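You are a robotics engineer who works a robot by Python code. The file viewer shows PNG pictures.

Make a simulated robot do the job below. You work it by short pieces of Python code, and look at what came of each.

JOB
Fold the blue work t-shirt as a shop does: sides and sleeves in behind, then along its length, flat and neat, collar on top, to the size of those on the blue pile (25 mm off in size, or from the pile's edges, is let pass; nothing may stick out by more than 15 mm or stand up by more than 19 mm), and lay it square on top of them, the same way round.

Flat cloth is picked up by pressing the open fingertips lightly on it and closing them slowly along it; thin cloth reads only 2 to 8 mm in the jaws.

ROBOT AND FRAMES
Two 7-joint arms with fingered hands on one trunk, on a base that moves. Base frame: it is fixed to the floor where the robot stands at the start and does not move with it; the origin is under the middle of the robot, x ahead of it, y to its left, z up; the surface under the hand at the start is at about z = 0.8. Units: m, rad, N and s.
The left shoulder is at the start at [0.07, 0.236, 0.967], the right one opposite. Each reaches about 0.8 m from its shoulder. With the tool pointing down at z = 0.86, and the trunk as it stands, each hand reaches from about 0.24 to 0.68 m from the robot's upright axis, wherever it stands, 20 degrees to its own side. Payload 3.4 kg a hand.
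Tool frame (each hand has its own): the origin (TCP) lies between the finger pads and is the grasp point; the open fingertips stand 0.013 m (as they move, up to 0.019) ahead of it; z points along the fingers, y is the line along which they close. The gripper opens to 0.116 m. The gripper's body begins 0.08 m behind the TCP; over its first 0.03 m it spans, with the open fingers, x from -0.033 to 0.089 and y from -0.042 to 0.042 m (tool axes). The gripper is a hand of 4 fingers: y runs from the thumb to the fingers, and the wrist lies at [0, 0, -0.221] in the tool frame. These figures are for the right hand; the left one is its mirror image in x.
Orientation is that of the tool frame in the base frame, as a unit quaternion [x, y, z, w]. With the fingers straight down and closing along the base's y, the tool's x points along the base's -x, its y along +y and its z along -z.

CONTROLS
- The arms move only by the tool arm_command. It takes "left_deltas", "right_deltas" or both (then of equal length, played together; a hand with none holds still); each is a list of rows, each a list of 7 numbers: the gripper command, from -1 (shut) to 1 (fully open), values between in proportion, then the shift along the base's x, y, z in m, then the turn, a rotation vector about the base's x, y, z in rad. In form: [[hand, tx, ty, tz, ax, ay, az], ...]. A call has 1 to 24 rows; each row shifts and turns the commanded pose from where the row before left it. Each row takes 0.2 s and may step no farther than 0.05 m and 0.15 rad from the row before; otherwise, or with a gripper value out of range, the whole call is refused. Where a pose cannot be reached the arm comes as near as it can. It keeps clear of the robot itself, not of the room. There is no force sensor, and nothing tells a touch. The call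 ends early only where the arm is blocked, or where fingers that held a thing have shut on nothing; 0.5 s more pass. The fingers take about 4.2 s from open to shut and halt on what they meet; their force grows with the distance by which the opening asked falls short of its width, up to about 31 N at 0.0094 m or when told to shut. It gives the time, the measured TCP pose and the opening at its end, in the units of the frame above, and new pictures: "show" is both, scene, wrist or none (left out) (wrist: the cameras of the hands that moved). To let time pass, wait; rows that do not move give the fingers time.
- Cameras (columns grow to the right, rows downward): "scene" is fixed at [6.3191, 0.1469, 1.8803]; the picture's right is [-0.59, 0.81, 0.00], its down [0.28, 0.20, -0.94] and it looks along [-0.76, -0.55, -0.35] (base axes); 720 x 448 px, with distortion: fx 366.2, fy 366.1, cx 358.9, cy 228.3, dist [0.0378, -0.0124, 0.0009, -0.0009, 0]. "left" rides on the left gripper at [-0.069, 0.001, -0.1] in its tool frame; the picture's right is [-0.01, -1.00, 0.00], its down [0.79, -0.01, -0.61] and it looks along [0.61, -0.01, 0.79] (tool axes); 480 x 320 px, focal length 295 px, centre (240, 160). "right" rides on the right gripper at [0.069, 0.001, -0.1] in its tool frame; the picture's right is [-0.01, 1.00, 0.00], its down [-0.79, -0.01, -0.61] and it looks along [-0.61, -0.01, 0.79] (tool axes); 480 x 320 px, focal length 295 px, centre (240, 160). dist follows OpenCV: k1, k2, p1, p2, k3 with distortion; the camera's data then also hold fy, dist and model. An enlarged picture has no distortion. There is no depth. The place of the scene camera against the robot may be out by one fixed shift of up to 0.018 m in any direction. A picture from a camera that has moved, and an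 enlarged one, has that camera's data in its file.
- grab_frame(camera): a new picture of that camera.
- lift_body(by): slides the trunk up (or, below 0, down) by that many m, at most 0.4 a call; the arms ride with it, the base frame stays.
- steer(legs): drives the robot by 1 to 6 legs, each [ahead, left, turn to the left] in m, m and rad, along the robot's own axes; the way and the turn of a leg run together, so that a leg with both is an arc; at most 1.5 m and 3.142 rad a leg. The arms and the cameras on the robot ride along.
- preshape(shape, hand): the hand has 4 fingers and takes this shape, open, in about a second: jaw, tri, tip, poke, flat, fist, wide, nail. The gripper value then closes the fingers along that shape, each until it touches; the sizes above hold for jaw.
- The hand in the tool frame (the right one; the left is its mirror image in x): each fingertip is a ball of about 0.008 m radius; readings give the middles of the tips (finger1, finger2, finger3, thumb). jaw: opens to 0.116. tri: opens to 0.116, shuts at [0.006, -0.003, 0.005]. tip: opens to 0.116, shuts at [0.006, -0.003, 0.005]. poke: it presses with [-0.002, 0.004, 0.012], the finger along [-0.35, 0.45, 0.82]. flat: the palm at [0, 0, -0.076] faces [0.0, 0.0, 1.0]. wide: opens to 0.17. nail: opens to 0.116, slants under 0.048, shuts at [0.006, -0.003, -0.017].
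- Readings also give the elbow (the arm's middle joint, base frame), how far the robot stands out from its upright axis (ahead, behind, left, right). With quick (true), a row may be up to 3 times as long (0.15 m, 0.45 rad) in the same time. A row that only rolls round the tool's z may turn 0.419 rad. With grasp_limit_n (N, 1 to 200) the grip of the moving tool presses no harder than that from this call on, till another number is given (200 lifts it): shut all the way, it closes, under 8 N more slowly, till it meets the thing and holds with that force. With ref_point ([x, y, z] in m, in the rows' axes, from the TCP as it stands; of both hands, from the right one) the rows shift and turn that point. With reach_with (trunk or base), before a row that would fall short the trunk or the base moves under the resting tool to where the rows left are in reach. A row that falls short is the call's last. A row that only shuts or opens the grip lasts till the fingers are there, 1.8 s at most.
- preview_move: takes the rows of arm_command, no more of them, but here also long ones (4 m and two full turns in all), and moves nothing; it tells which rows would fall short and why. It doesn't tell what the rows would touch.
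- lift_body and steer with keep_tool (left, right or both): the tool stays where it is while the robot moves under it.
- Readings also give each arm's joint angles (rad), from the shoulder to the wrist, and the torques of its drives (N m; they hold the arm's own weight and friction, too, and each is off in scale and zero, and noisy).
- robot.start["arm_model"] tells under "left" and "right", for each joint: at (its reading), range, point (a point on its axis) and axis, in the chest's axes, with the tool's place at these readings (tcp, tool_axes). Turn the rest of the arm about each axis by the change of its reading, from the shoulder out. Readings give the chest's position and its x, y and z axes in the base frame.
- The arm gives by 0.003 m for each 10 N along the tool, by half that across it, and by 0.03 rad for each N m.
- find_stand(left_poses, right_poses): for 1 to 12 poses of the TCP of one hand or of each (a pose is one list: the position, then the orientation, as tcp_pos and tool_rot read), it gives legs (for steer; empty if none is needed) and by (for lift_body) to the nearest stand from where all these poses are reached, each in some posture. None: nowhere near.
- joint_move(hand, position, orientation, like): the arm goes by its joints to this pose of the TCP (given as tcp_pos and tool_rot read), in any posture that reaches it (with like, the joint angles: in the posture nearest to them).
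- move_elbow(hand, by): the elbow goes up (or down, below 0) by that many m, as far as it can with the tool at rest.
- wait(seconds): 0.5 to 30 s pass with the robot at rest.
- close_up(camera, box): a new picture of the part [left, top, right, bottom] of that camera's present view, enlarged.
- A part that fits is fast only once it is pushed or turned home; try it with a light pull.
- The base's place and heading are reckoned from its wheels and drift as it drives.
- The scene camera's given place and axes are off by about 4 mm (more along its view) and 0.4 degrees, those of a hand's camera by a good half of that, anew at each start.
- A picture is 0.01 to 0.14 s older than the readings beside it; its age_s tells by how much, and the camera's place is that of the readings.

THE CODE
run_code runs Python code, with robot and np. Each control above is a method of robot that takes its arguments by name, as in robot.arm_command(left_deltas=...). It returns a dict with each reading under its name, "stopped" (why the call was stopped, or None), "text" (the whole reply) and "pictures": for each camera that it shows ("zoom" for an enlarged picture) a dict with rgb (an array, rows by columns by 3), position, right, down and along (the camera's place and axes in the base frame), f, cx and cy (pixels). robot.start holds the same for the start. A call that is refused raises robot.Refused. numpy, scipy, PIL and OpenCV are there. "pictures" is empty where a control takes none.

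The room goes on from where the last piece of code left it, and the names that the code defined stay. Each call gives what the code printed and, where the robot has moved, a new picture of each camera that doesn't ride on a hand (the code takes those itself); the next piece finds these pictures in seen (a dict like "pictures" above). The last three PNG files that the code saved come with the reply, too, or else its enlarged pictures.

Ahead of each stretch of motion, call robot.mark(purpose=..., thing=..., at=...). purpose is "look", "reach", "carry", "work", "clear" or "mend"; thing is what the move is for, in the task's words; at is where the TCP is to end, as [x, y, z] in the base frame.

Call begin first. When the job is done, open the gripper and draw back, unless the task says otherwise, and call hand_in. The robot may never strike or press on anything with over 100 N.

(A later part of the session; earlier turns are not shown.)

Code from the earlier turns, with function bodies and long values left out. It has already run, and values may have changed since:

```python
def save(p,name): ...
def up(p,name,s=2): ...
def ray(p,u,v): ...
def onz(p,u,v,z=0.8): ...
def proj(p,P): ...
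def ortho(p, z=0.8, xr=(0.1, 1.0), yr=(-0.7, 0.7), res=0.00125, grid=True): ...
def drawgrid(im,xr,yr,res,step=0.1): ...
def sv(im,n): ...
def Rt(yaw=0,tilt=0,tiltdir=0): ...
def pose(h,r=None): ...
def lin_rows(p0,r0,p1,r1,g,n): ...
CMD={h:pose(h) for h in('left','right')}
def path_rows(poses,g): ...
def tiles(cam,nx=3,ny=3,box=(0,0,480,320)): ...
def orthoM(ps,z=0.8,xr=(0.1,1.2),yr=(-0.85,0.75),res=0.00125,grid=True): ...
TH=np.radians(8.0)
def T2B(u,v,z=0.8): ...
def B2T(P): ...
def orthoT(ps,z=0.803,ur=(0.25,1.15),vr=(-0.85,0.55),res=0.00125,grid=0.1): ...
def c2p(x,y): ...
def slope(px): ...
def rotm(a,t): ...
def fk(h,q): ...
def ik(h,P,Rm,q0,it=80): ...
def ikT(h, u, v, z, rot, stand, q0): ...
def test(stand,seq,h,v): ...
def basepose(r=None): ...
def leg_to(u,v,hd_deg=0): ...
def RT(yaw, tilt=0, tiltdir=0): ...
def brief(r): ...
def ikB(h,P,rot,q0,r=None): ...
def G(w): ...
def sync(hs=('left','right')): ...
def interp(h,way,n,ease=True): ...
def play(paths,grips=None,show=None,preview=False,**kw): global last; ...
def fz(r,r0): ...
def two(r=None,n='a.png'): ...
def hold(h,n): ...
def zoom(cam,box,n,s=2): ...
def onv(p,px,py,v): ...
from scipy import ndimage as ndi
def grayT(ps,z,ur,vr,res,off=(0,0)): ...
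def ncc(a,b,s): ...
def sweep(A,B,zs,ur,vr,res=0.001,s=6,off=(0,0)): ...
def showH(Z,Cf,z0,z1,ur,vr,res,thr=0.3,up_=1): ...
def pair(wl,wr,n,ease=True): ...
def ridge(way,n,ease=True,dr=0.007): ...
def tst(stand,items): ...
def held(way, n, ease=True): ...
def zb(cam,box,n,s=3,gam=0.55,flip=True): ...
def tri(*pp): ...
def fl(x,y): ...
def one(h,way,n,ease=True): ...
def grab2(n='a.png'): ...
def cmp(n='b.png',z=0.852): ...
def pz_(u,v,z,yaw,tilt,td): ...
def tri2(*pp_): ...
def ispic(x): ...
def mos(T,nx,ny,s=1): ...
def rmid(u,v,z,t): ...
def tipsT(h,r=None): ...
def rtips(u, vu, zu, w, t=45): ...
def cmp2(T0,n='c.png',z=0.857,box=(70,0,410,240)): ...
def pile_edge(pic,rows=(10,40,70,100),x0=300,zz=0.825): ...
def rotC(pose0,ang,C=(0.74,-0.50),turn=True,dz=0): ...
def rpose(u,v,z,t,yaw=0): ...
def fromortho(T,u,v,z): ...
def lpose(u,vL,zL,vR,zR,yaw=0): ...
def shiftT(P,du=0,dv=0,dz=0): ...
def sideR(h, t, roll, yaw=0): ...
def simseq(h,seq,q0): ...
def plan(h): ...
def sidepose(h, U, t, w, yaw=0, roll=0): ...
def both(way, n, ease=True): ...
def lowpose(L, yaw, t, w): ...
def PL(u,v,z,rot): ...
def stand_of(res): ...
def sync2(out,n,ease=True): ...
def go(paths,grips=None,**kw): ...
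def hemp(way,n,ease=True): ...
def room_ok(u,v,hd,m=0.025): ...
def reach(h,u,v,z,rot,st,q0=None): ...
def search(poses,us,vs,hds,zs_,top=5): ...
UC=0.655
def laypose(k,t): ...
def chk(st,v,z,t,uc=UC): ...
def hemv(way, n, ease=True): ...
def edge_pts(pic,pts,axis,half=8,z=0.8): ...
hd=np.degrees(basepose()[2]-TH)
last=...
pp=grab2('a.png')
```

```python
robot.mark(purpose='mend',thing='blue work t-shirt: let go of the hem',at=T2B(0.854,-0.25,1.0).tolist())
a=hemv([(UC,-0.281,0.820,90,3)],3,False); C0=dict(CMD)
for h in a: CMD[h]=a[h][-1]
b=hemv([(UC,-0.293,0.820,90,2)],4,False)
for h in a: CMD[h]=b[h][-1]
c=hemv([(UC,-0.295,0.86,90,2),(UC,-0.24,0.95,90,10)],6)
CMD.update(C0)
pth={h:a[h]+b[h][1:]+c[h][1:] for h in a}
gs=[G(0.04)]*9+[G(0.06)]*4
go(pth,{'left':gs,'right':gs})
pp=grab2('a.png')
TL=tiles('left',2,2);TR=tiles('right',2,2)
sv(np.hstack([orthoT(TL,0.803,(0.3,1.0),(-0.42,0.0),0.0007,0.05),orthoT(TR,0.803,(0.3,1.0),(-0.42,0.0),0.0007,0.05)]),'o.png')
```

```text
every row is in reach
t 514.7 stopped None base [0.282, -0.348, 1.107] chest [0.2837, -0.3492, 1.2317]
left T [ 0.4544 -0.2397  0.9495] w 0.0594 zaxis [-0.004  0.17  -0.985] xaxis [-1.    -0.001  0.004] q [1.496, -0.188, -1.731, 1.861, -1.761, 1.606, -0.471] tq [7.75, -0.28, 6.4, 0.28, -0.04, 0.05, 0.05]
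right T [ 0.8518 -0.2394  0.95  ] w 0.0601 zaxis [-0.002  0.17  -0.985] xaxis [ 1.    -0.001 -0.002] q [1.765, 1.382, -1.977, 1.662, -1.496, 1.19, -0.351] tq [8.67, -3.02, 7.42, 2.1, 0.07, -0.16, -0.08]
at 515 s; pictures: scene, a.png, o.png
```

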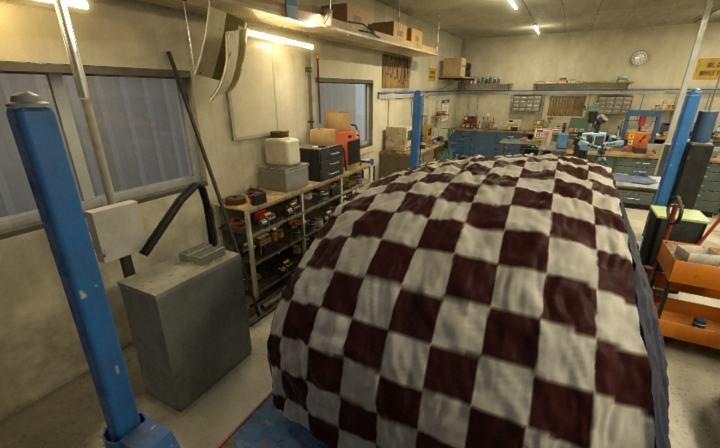

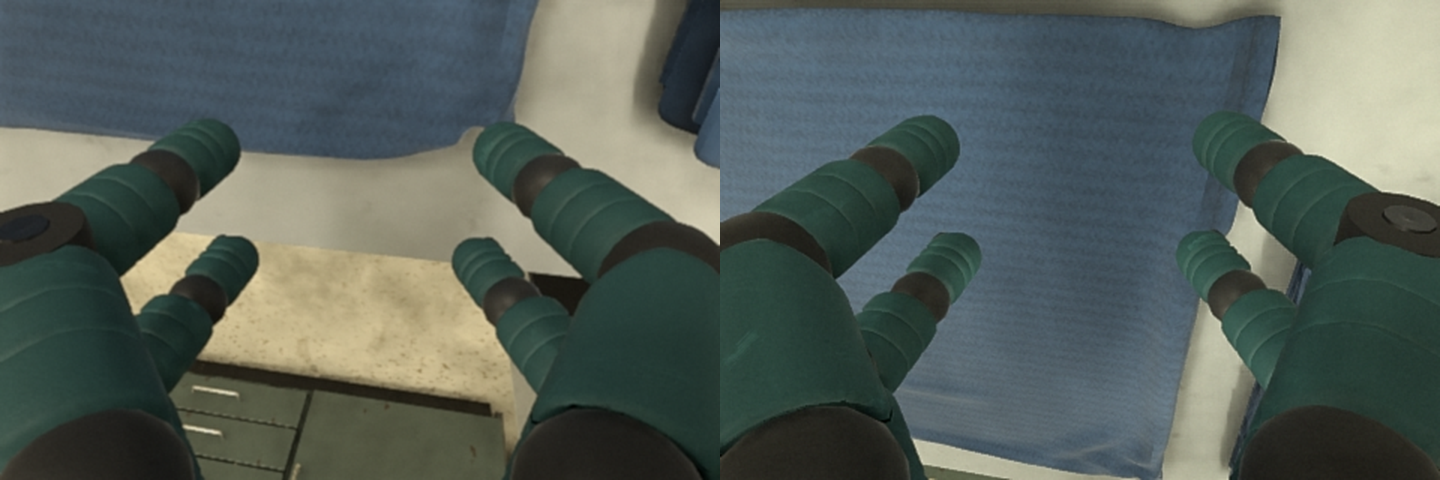

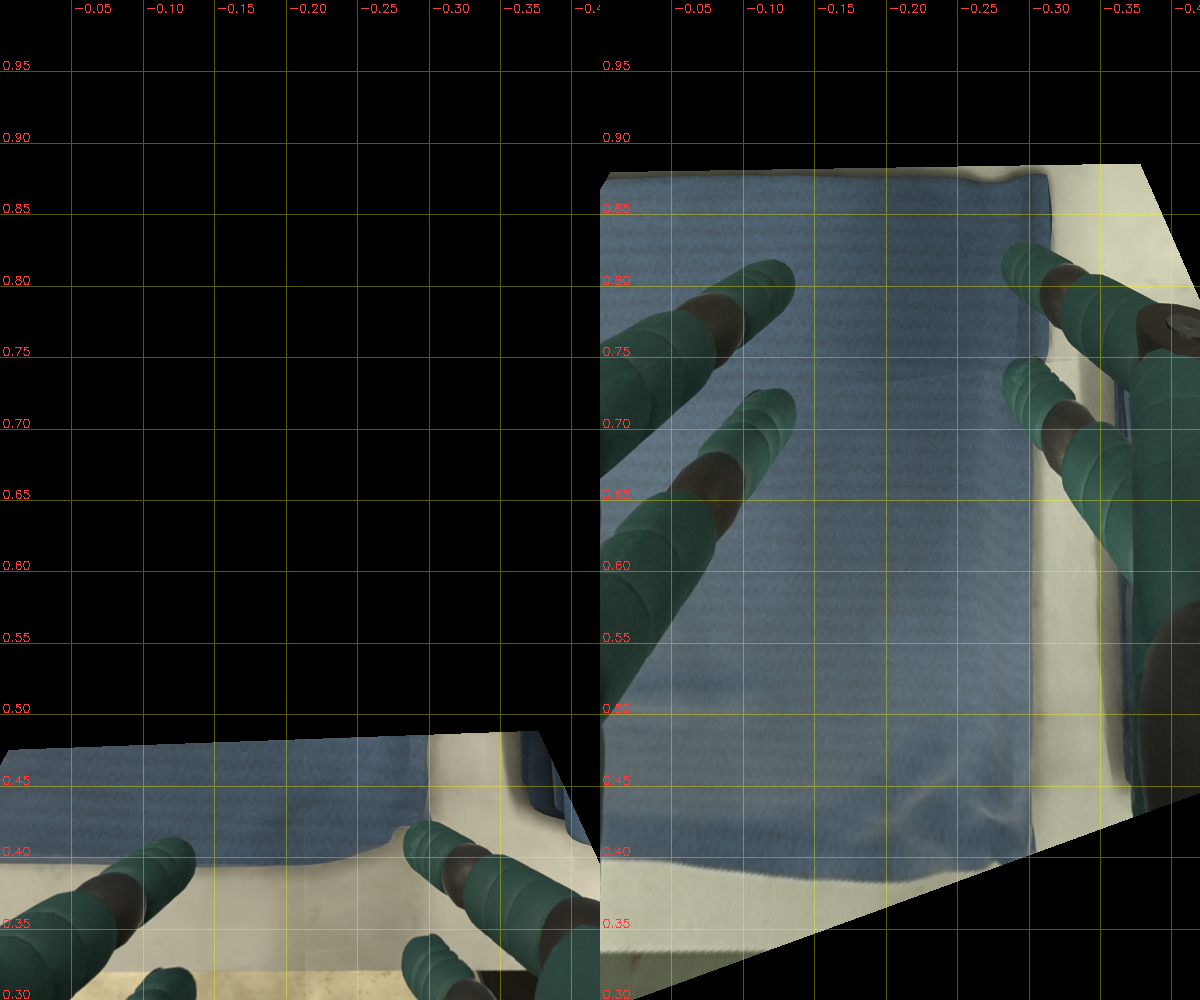

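```python
robot.mark(purpose='reach',thing='blue work t-shirt: near sleeve and near hem corner',at=T2B(0.36,0.2,0.815).tolist())
last=robot.steer(legs=[leg_to(0.19,-0.04,0)]); sync(); brief(last); print(B2T(np.r_[basepose()[:2],0]),np.degrees(basepose()[2]-TH))
pth=sync2({'left':[(T2B(0.52,0.10,1.04),RT(20)),(T2B(0.60,0.36,1.14),RT(90))],'right':[(T2B(0.64,-0.42,1.04),RT(108)),(T2B(0.60,-0.34,1.12),RT(90))]},20)
go(pth,{'left':1,'right':1})
pp=grab2('a.png')
TL=tiles('left',3,3);TR=tiles('right',3,3)
sv(orthoT(TL,0.803,(0.25,1.05),(-0.40,0.5),0.0008,0.05),'o.png');sv(orthoT(TR,0.803,(0.25,1.05),(-0.40,0.5),0.0008,0.05),'o2.png')
```

```text
t 517.6 stopped None base [0.1944, -0.025, 0.169] chest [0.1988, -0.029, 1.2317]
left T [ 0.4421 -0.1478  0.9498] w 0.0594 zaxis [ 0.134  0.104 -0.986] xaxis [-0.596  0.803  0.004] q [1.497, -0.188, -1.73, 1.861, -1.761, 1.606, -0.471] tq [8.45, -0.2, 6.61, 0.4, -0.05, 0.08, -0.04]
right T [ 0.6782 -0.4673  0.9506] w 0.0601 zaxis [ 0.138  0.103 -0.985] xaxis [ 0.593 -0.805 -0.001] q [1.766, 1.384, -1.976, 1.663, -1.496, 1.192, -0.351] tq [9.66, -3.08, 7.41, 1.86, 0.02, -0.08, -0.09]
[ 0.18902879 -0.05181195  0.        ] 1.6829867377109131
TOO FAST 1.05
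at 518 s; pictures: scene, a.png, o.png, o2.png
```

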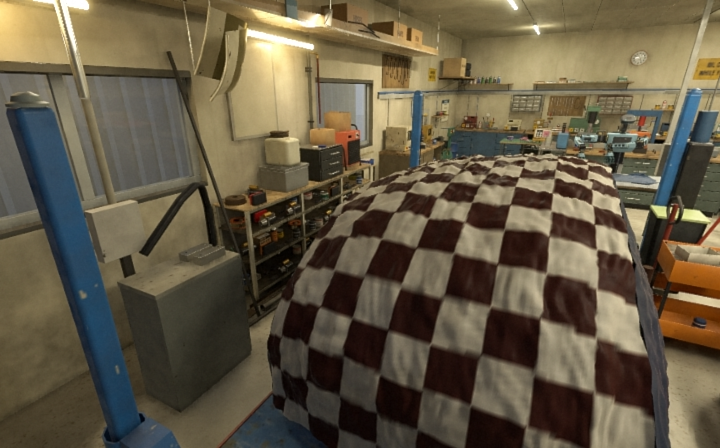

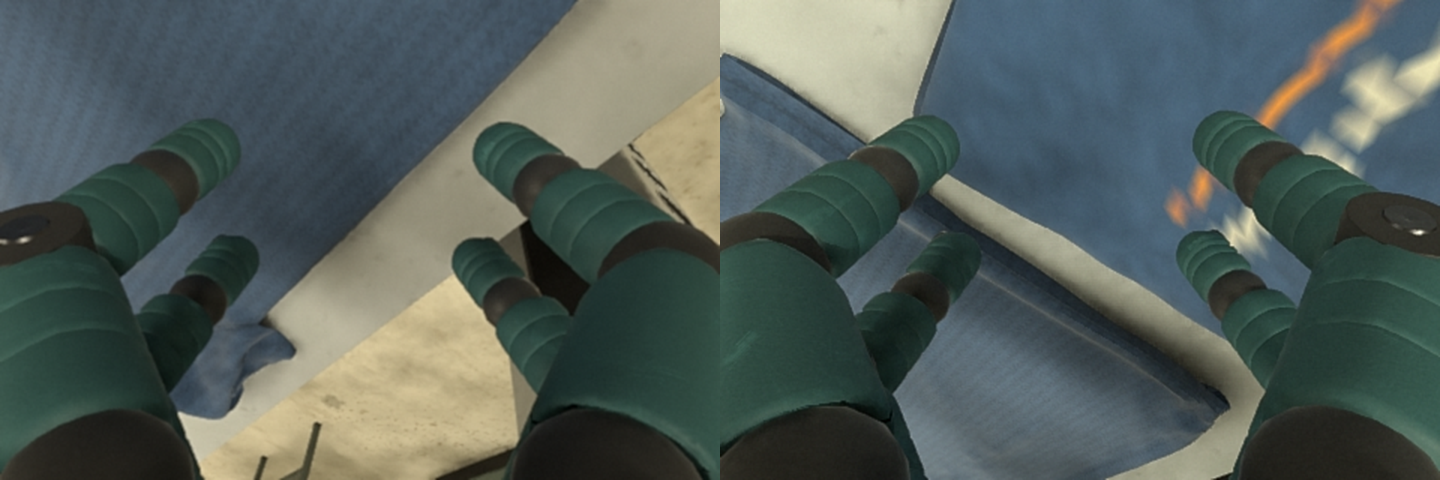

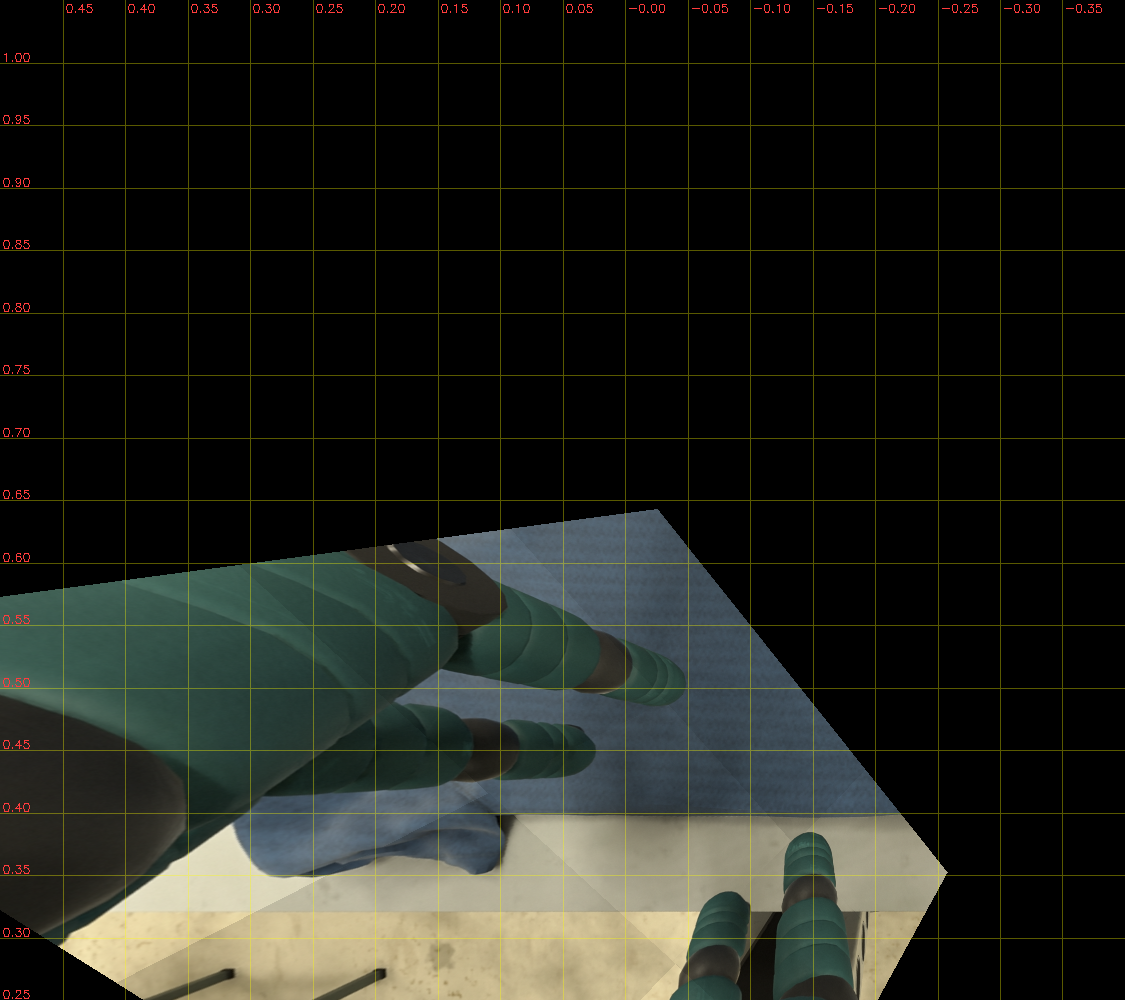

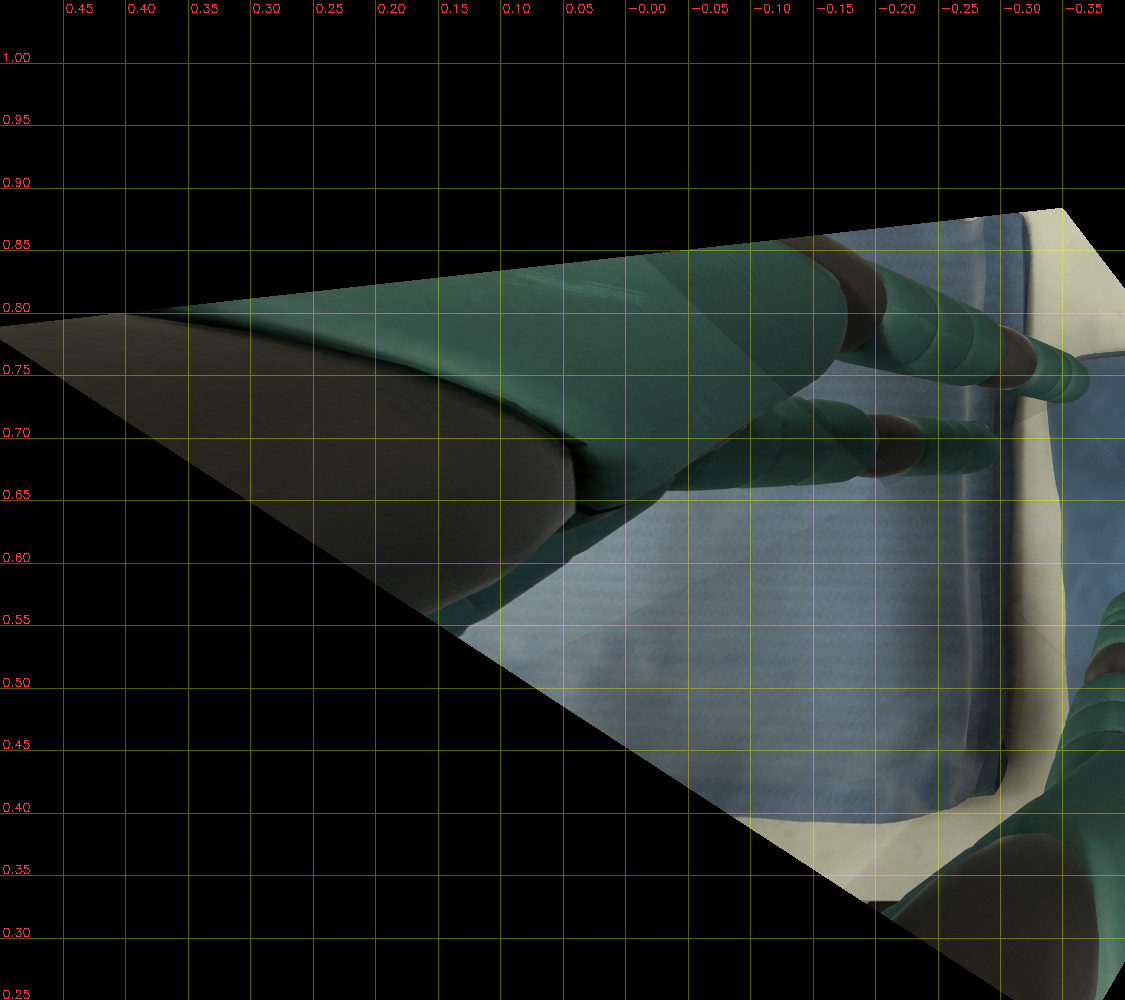

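```python
pth=sync2({'left':[(T2B(0.51,0.10,1.04),RT(24)),(T2B(0.58,0.36,1.13),RT(90))],'right':[(T2B(0.62,-0.40,1.02),RT(108)),(T2B(0.56,-0.33,1.08),RT(90))]},21)
go(pth,{'left':1,'right':1})
pp=grab2('a.png')
TL=tiles('left',3,3);TR=tiles('right',3,3)
sv(orthoT(TL,0.803,(0.25,1.05),(-0.40,0.5),0.0008,0.05),'o.png');sv(orthoT(TR,0.803,(0.25,1.05),(-0.40,0.5),0.0008,0.05),'o2.png')
```

```text
every row is in reach
t 523.2 stopped None base [0.1944, -0.0248, 0.169] chest [0.1984, -0.0251, 1.2317]
left T [0.5802 0.3608 1.1304] w 0.1148 zaxis [-0.004  0.005 -1.   ] xaxis [ 0.    -1.    -0.005] q [1.637, 1.428, -1.264, 1.876, -1.449, 1.925, 0.438] tq [6.73, -0.31, 6.26, -0.48, 0.08, 0.02, 0.03]
right T [ 0.561  -0.3291  1.0803] w 0.1159 zaxis [-0.    -0.003 -1.   ] xaxis [ 0.003 -1.     0.003] q [1.979, 1.384, -1.747, 2.25, -1.372, 1.698, 0.899] tq [6.94, -3.05, 6.3, 0.46, -0.05, 0.08, -0.14]
at 523 s; pictures: scene, a.png, o.png, o2.png
```

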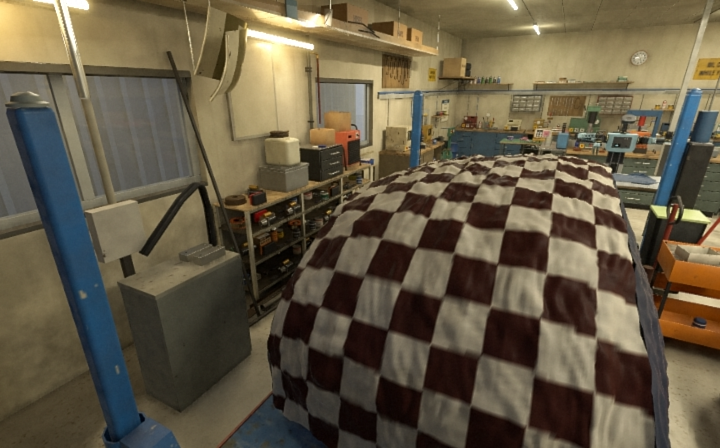

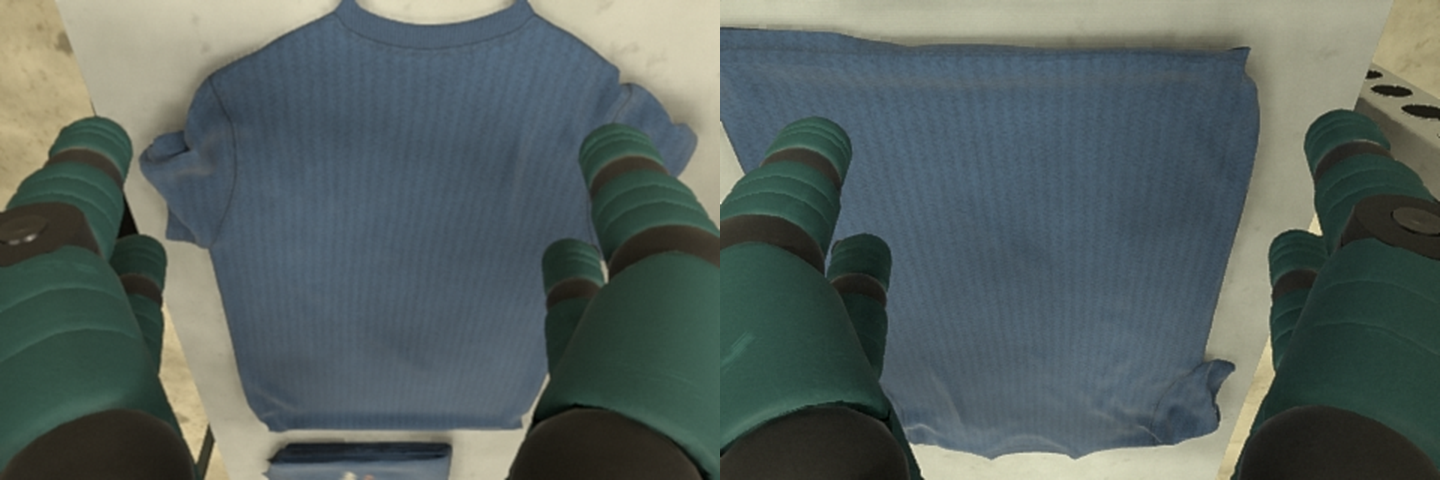

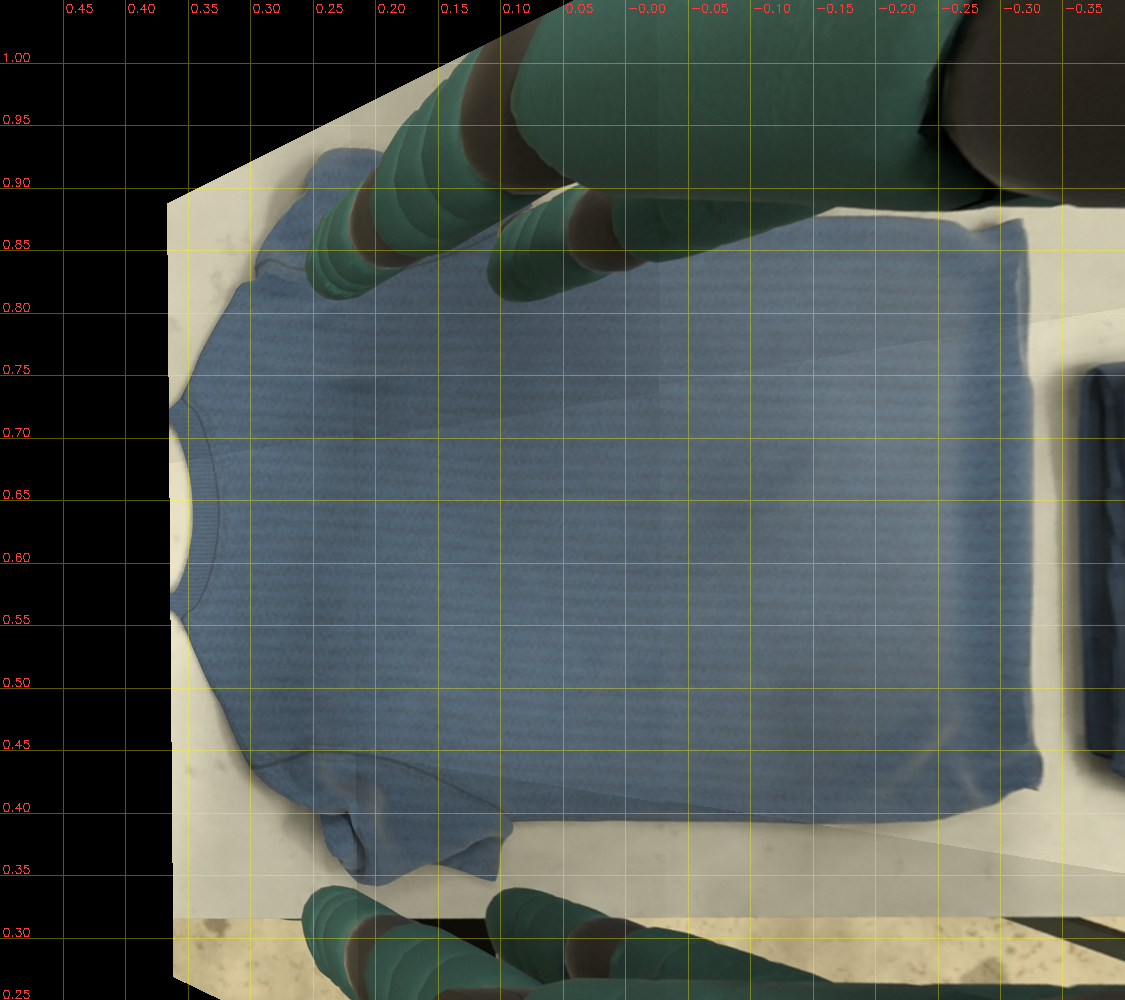

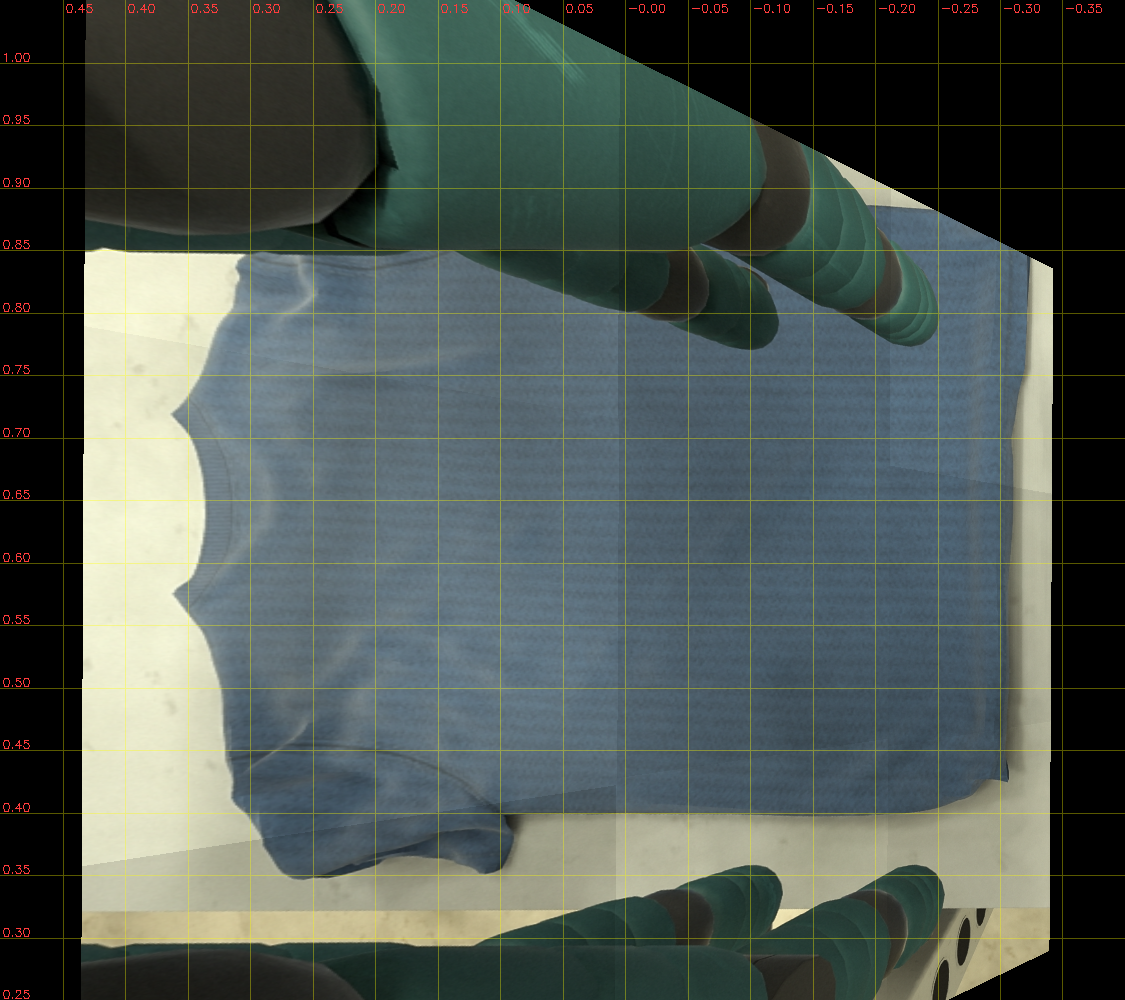

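```python
z1=zoom('left',[75,35,195,175],'z.png',2)
z2=zoom('right',[270,225,360,305],'z2.png',2)
z3=zoom('scene',[628,168,668,192],'s.png',2)
```

```text
at 523 s; pictures: z.png, z2.png, s.png
```

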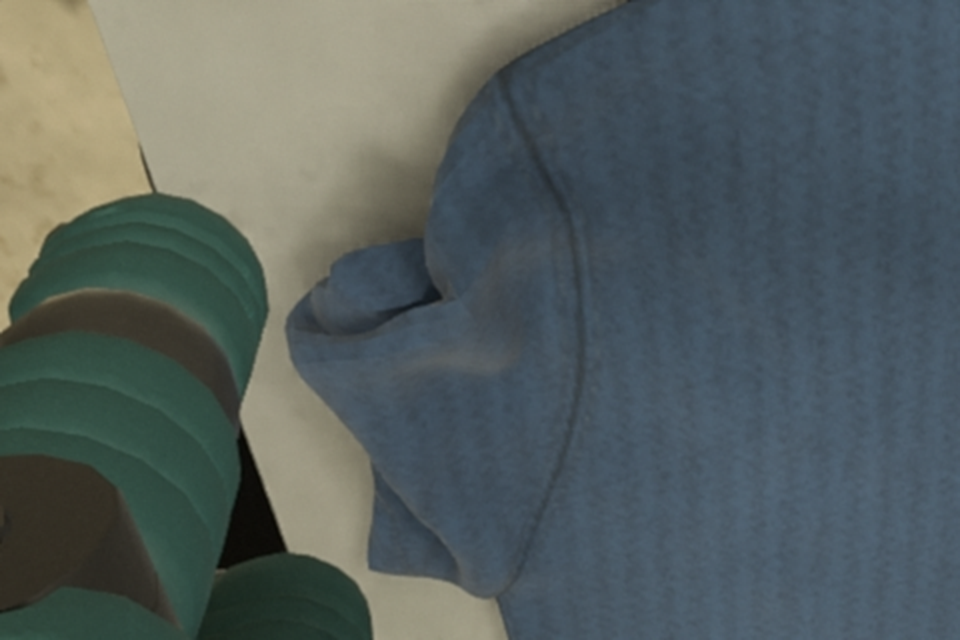

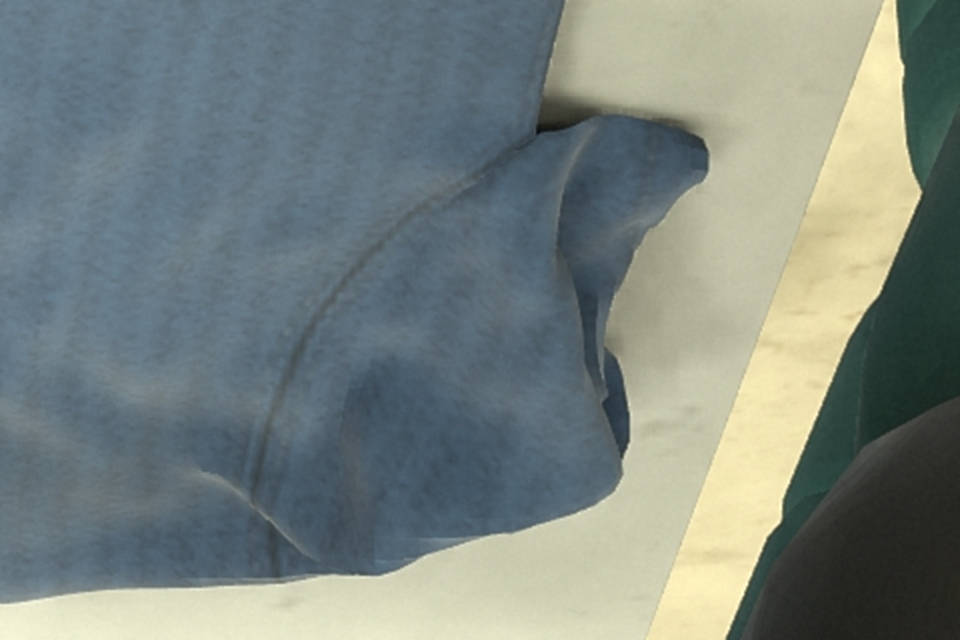

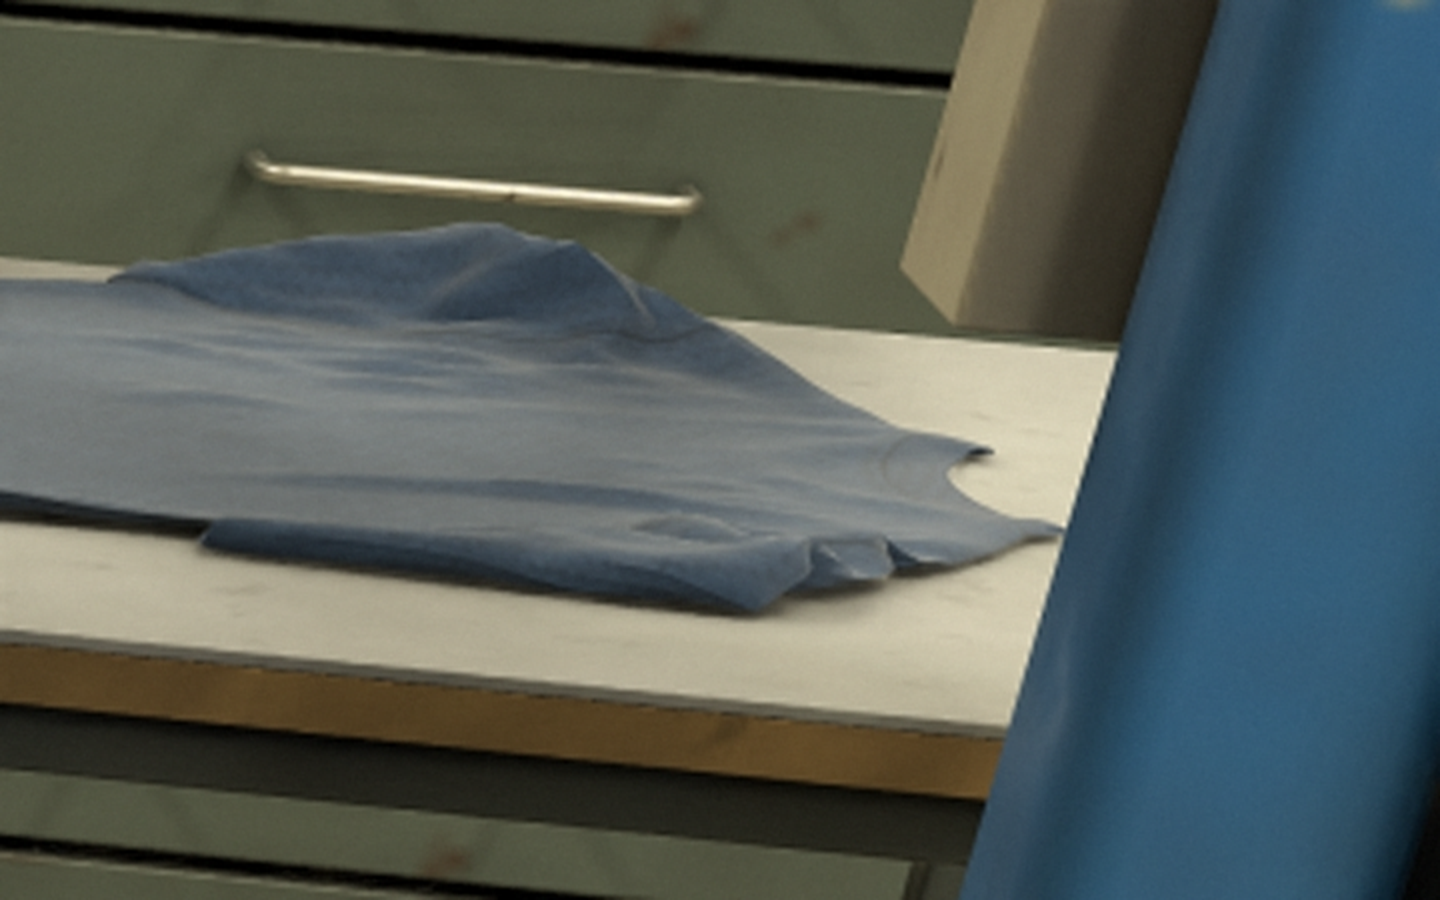

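```python
last=robot.lift_body(by=0.09); sync()
pth=sync2({'left':[(T2B(0.47,0.27,1.04),RT(90)),(T2B(0.375,0.205,0.895),RT(90))],'right':[(T2B(0.49,-0.30,1.02),RT(90)),(T2B(0.428,-0.277,0.865),RT(90))]},14)
go(pth,{'left':G(0.045),'right':G(0.04)})
pp=grab2('a.png')
BL=tiles('left',2,2,(60,0,420,240));BR=tiles('right',2,2,(100,0,400,220))
sv(np.hstack([orthoT(BL,0.83,(0.30,0.48),(0.08,0.28),0.0003,0.02),orthoT(BR,0.808,(0.34,0.52),(-0.36,-0.18),0.0003,0.02)]),'o.png')
```

```text
left hand would fall short: row 9, 10, 11, 12, 13 (row 9: joint 4 at its end (1 is at the shoulder); short by 0.035 m and 0.0 rad; another posture of the arm reaches the last pose; with reach_with the robot looks for a place from which the rows are in reach)
at 525 s; pictures: scene, a.png, o.png
```

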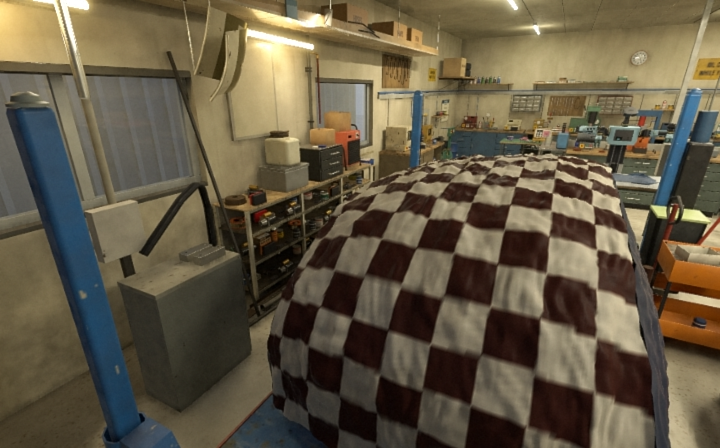

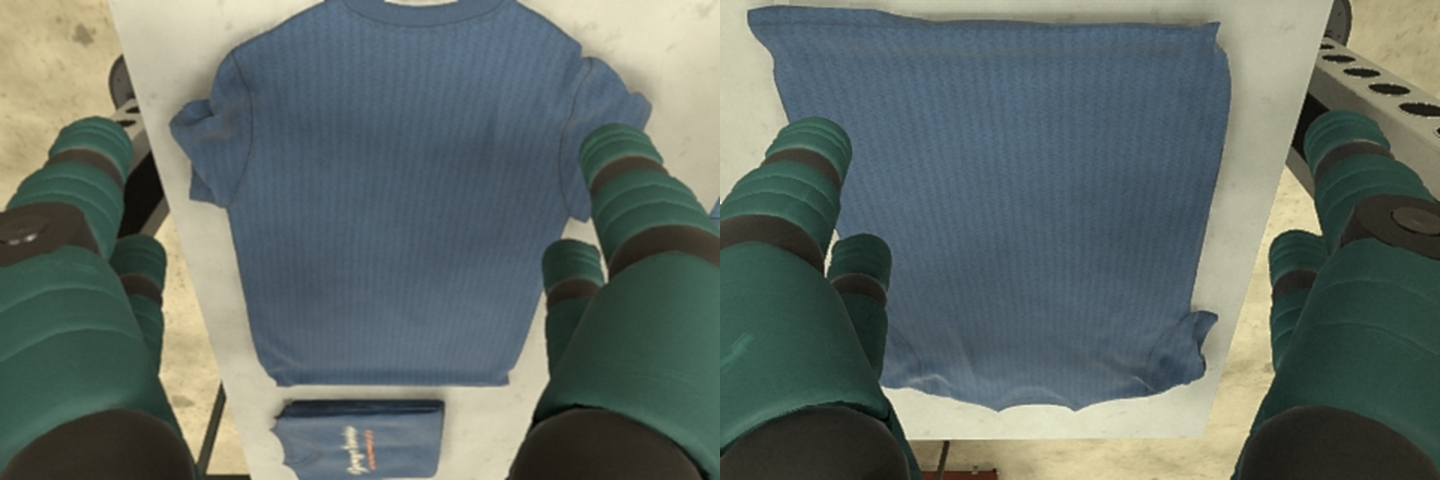

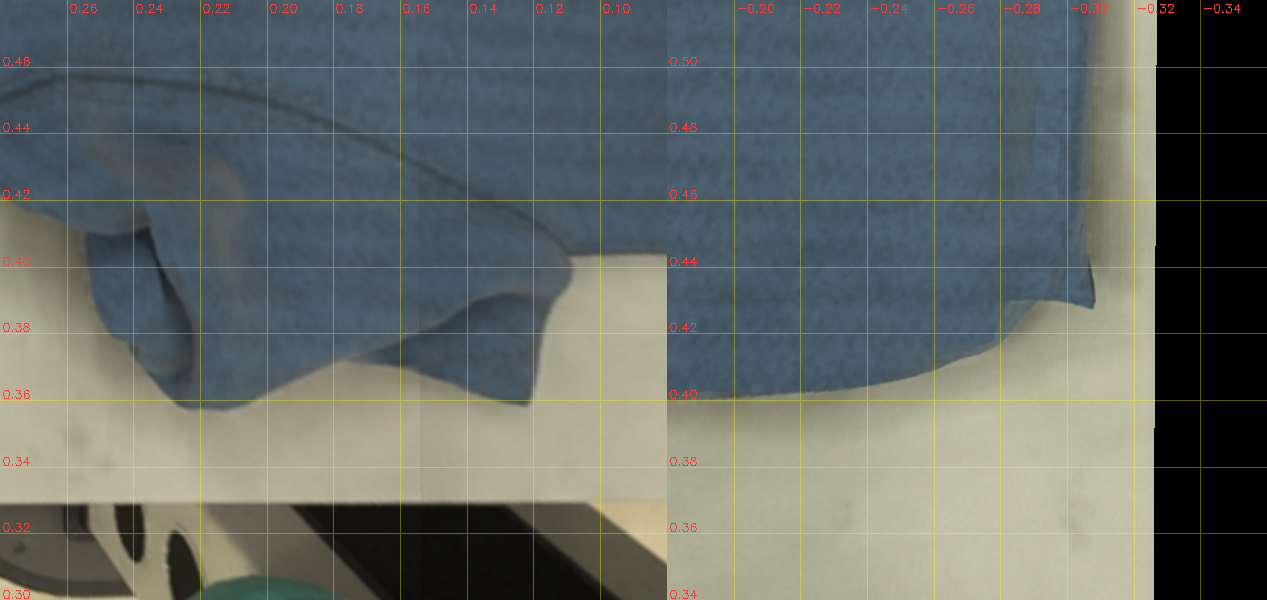

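```python
pth=sync2({'left':[(T2B(0.535,0.29,1.04),RT(90)),(T2B(0.46,0.235,0.925),RT(90)),(T2B(0.38,0.21,0.882),RT(90))],
           'right':[(T2B(0.53,-0.31,1.03),RT(90)),(T2B(0.47,-0.285,0.92),RT(90)),(T2B(0.43,-0.277,0.865),RT(90))]},14)
go(pth,{'left':G(0.045),'right':G(0.04)})
pp=grab2('a.png')
BL=tiles('left',2,2,(60,0,420,240));BR=tiles('right',2,2,(100,0,400,220))
sv(np.hstack([orthoT(BL,0.83,(0.30,0.48),(0.08,0.28),0.0003,0.02),orthoT(BR,0.808,(0.34,0.52),(-0.36,-0.18),0.0003,0.02)]),'o.png')
```

```text
every row is in reach
t 528.9 stopped None base [0.1943, -0.0248, 0.169] chest [0.1976, -0.0253, 1.3216]
left T [0.3801 0.2099 0.8824] w 0.0443 zaxis [-0.    -0.003 -1.   ] xaxis [ 0.    -1.     0.003] q [0.88, 1.405, -1.932, 2.443, -2.541, 1.077, 1.292] tq [3.35, 3.44, 2.99, 2.64, 0.17, -0.04, -0.02]
right T [ 0.4295 -0.2777  0.8658] w 0.0392 zaxis [-0.002 -0.004 -1.   ] xaxis [-0.005 -1.     0.004] q [1.173, 1.178, -2.176, 2.321, -2.447, 1.054, 1.48] tq [6.09, 1.73, 3.59, 5.95, 0.08, 0.1, -0.12]
at 529 s; pictures: scene, a.png, o.png
```

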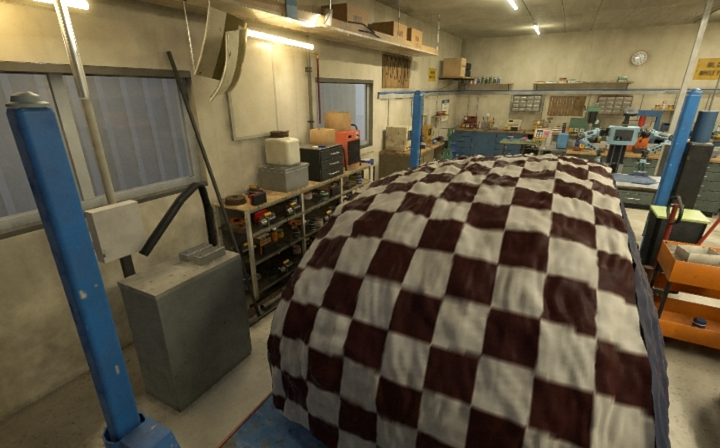

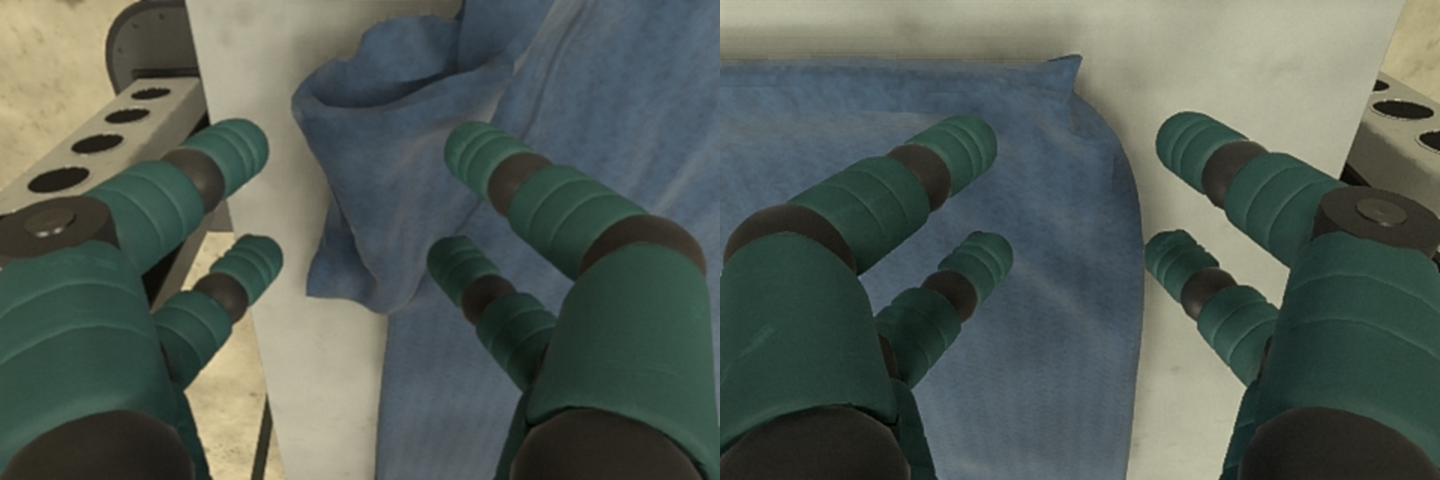

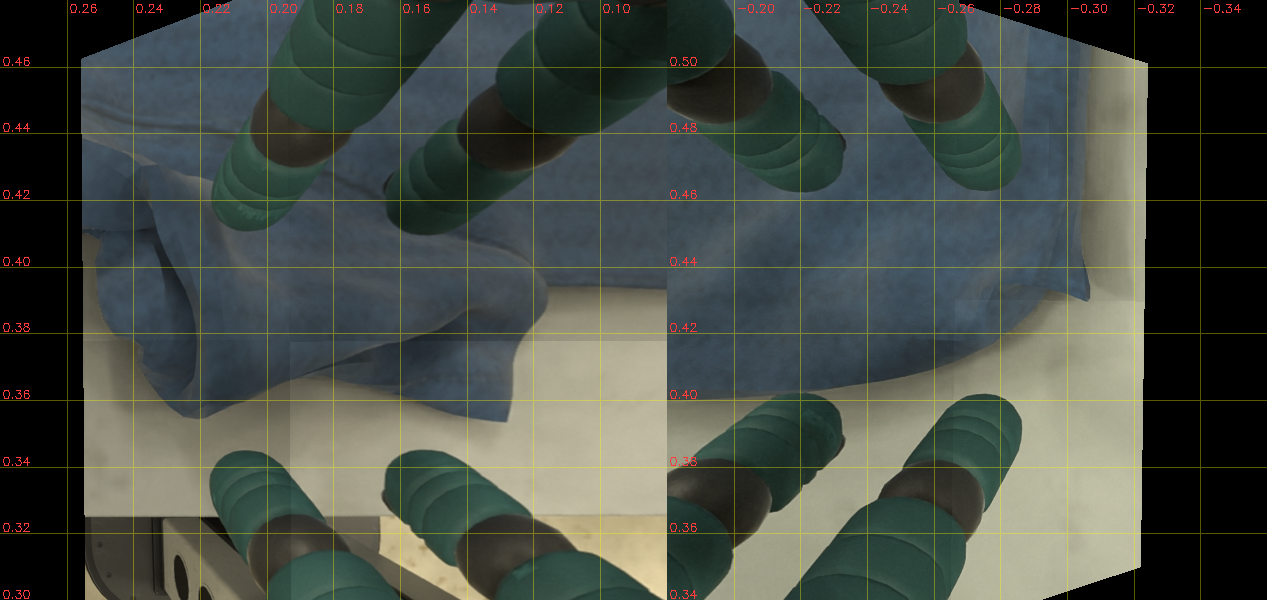

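```python
r0=last
pth=sync2({'left':[(T2B(0.374,0.202,0.85),RT(90)),(T2B(0.374,0.202,0.823),RT(90))],'right':[(T2B(0.429,-0.262,0.84),RT(100)),(T2B(0.429,-0.262,0.8145),RT(102))]},6)
go(pth); print(fz(last,r0)); print(tipsT('left'),tipsT('right'))
pp=grab2('a.png')
```

```text
every row is in reach
t 530.6 stopped None base [0.1944, -0.0249, 0.169] chest [0.1973, -0.0252, 1.3209]
left T [0.3745 0.2026 0.8237] w 0.0443 zaxis [-0.    -0.003 -1.   ] xaxis [ 0.    -1.     0.003] q [0.841, 1.229, -2.028, 2.251, -2.653, 0.984, 1.414] tq [3.14, 3.49, 2.58, 2.51, 0.14, -0.04, -0.05]
right T [ 0.4284 -0.2624  0.816 ] w 0.0392 zaxis [ 0.003 -0.006 -1.   ] xaxis [ 0.207 -0.978  0.006] q [1.049, 1.014, -2.161, 2.152, -2.525, 0.99, 1.367] tq [4.79, 0.7, 2.79, 5.58, 0.14, -0.18, -0.09]
{'left': 1.4, 'right': 4.7}
[[0.344  0.222  0.8183]
 [0.3444 0.1834 0.8181]
 [0.404  0.1834 0.8189]
 [0.405  0.2211 0.8186]] [[ 0.4047 -0.2868  0.8113]
 [ 0.397  -0.2493  0.8109]
 [ 0.4519 -0.2383  0.8105]
 [ 0.459  -0.2745  0.8108]]
at 531 s; pictures: scene, a.png
```

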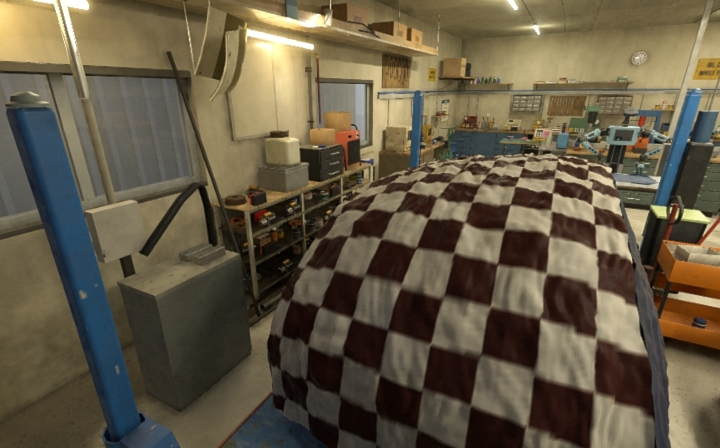

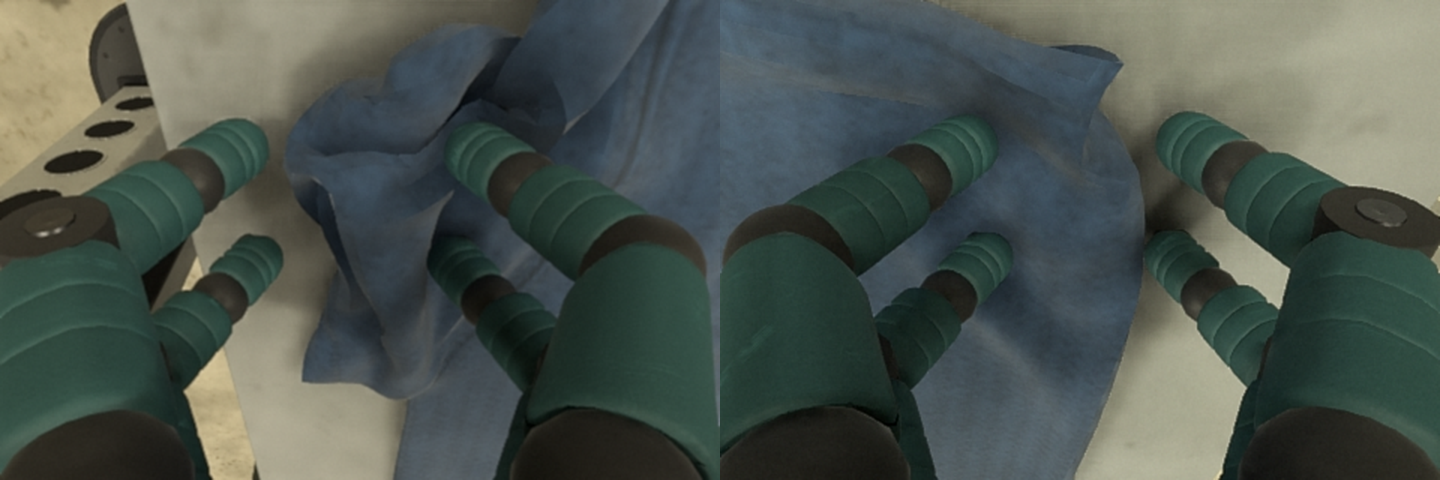

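```python
play({h:hold(h,8) for h in('left','right')},{'left':-1,'right':-1})
pp0=grab2('b.png')
def flapway(u0,u1,z0,z1,H,v0,v1,y0,y1,fr):
    out=[]
    for f,hh in fr:
        a=(f+1)/2
        out.append((T2B(u0+(u1-u0)*a,v0+(v1-v0)*a,z0+(z1-z0)*a+H*hh),RT(y0+(y1-y0)*a)))
    return out
FR=[(-0.62,0.5),(-0.2,0.82),(0.2,0.8),(0.62,0.48),(0.88,0.22)]
robot.mark(purpose='work',thing='blue work t-shirt: fold the near side and sleeve in',at=T2B(0.61,0.205,0.83).tolist())
if last['left_width']>0 or True:
    pth=sync2({'left':flapway(0.374,0.612,0.823,0.83,0.125,0.202,0.207,90,90,FR),'right':flapway(0.429,0.574,0.815,0.822,0.082,-0.262,-0.266,102,90,FR)},13)
    go(pth)
pp=grab2('a.png'); zs_=zoom('scene',[600,160,680,200],'s.png',2)
```

```text
t 534.4 stopped None base [0.1944, -0.0248, 0.169] chest [0.1977, -0.0247, 1.3208]
left T [0.3745 0.2026 0.8235] w 0.0 zaxis [-0.    -0.003 -1.   ] xaxis [ 0.    -1.     0.003] q [0.841, 1.227, -2.028, 2.253, -2.653, 0.984, 1.415] tq [3.47, 3.73, 2.25, 2.78, 0.06, 0.02, -0.06]
right T [ 0.4291 -0.2614  0.8168] w 0.0 zaxis [ 0.003 -0.003 -1.   ] xaxis [ 0.207 -0.978  0.003] q [1.051, 1.014, -2.161, 2.154, -2.524, 0.99, 1.363] tq [4.0, 1.82, 1.38, 4.82, 0.58, 0.24, -0.09]
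every row is in reach
t 537.6 stopped None base [0.1943, -0.0248, 0.169] chest [0.1992, -0.0251, 1.3216]
left T [0.5979 0.2067 0.857 ] w 0.0 zaxis [-0.002 -0.001 -1.   ] xaxis [ 0.    -1.     0.001] q [1.133, 0.929, -1.794, 1.721, -1.958, 1.059, 0.894] tq [8.95, 2.79, 5.54, 1.24, -0.1, -0.05, 0.04]
right T [ 0.5652 -0.2664  0.8398] w 0.0 zaxis [-0.002 -0.001 -1.   ] xaxis [ 0.009 -1.     0.001] q [1.203, 0.915, -1.997, 1.852, -2.063, 0.979, 1.168] tq [9.53, 0.75, 5.58, 3.5, 0.05, 0.24, -0.02]
at 538 s; pictures: scene, b.png, a.png, s.png
```

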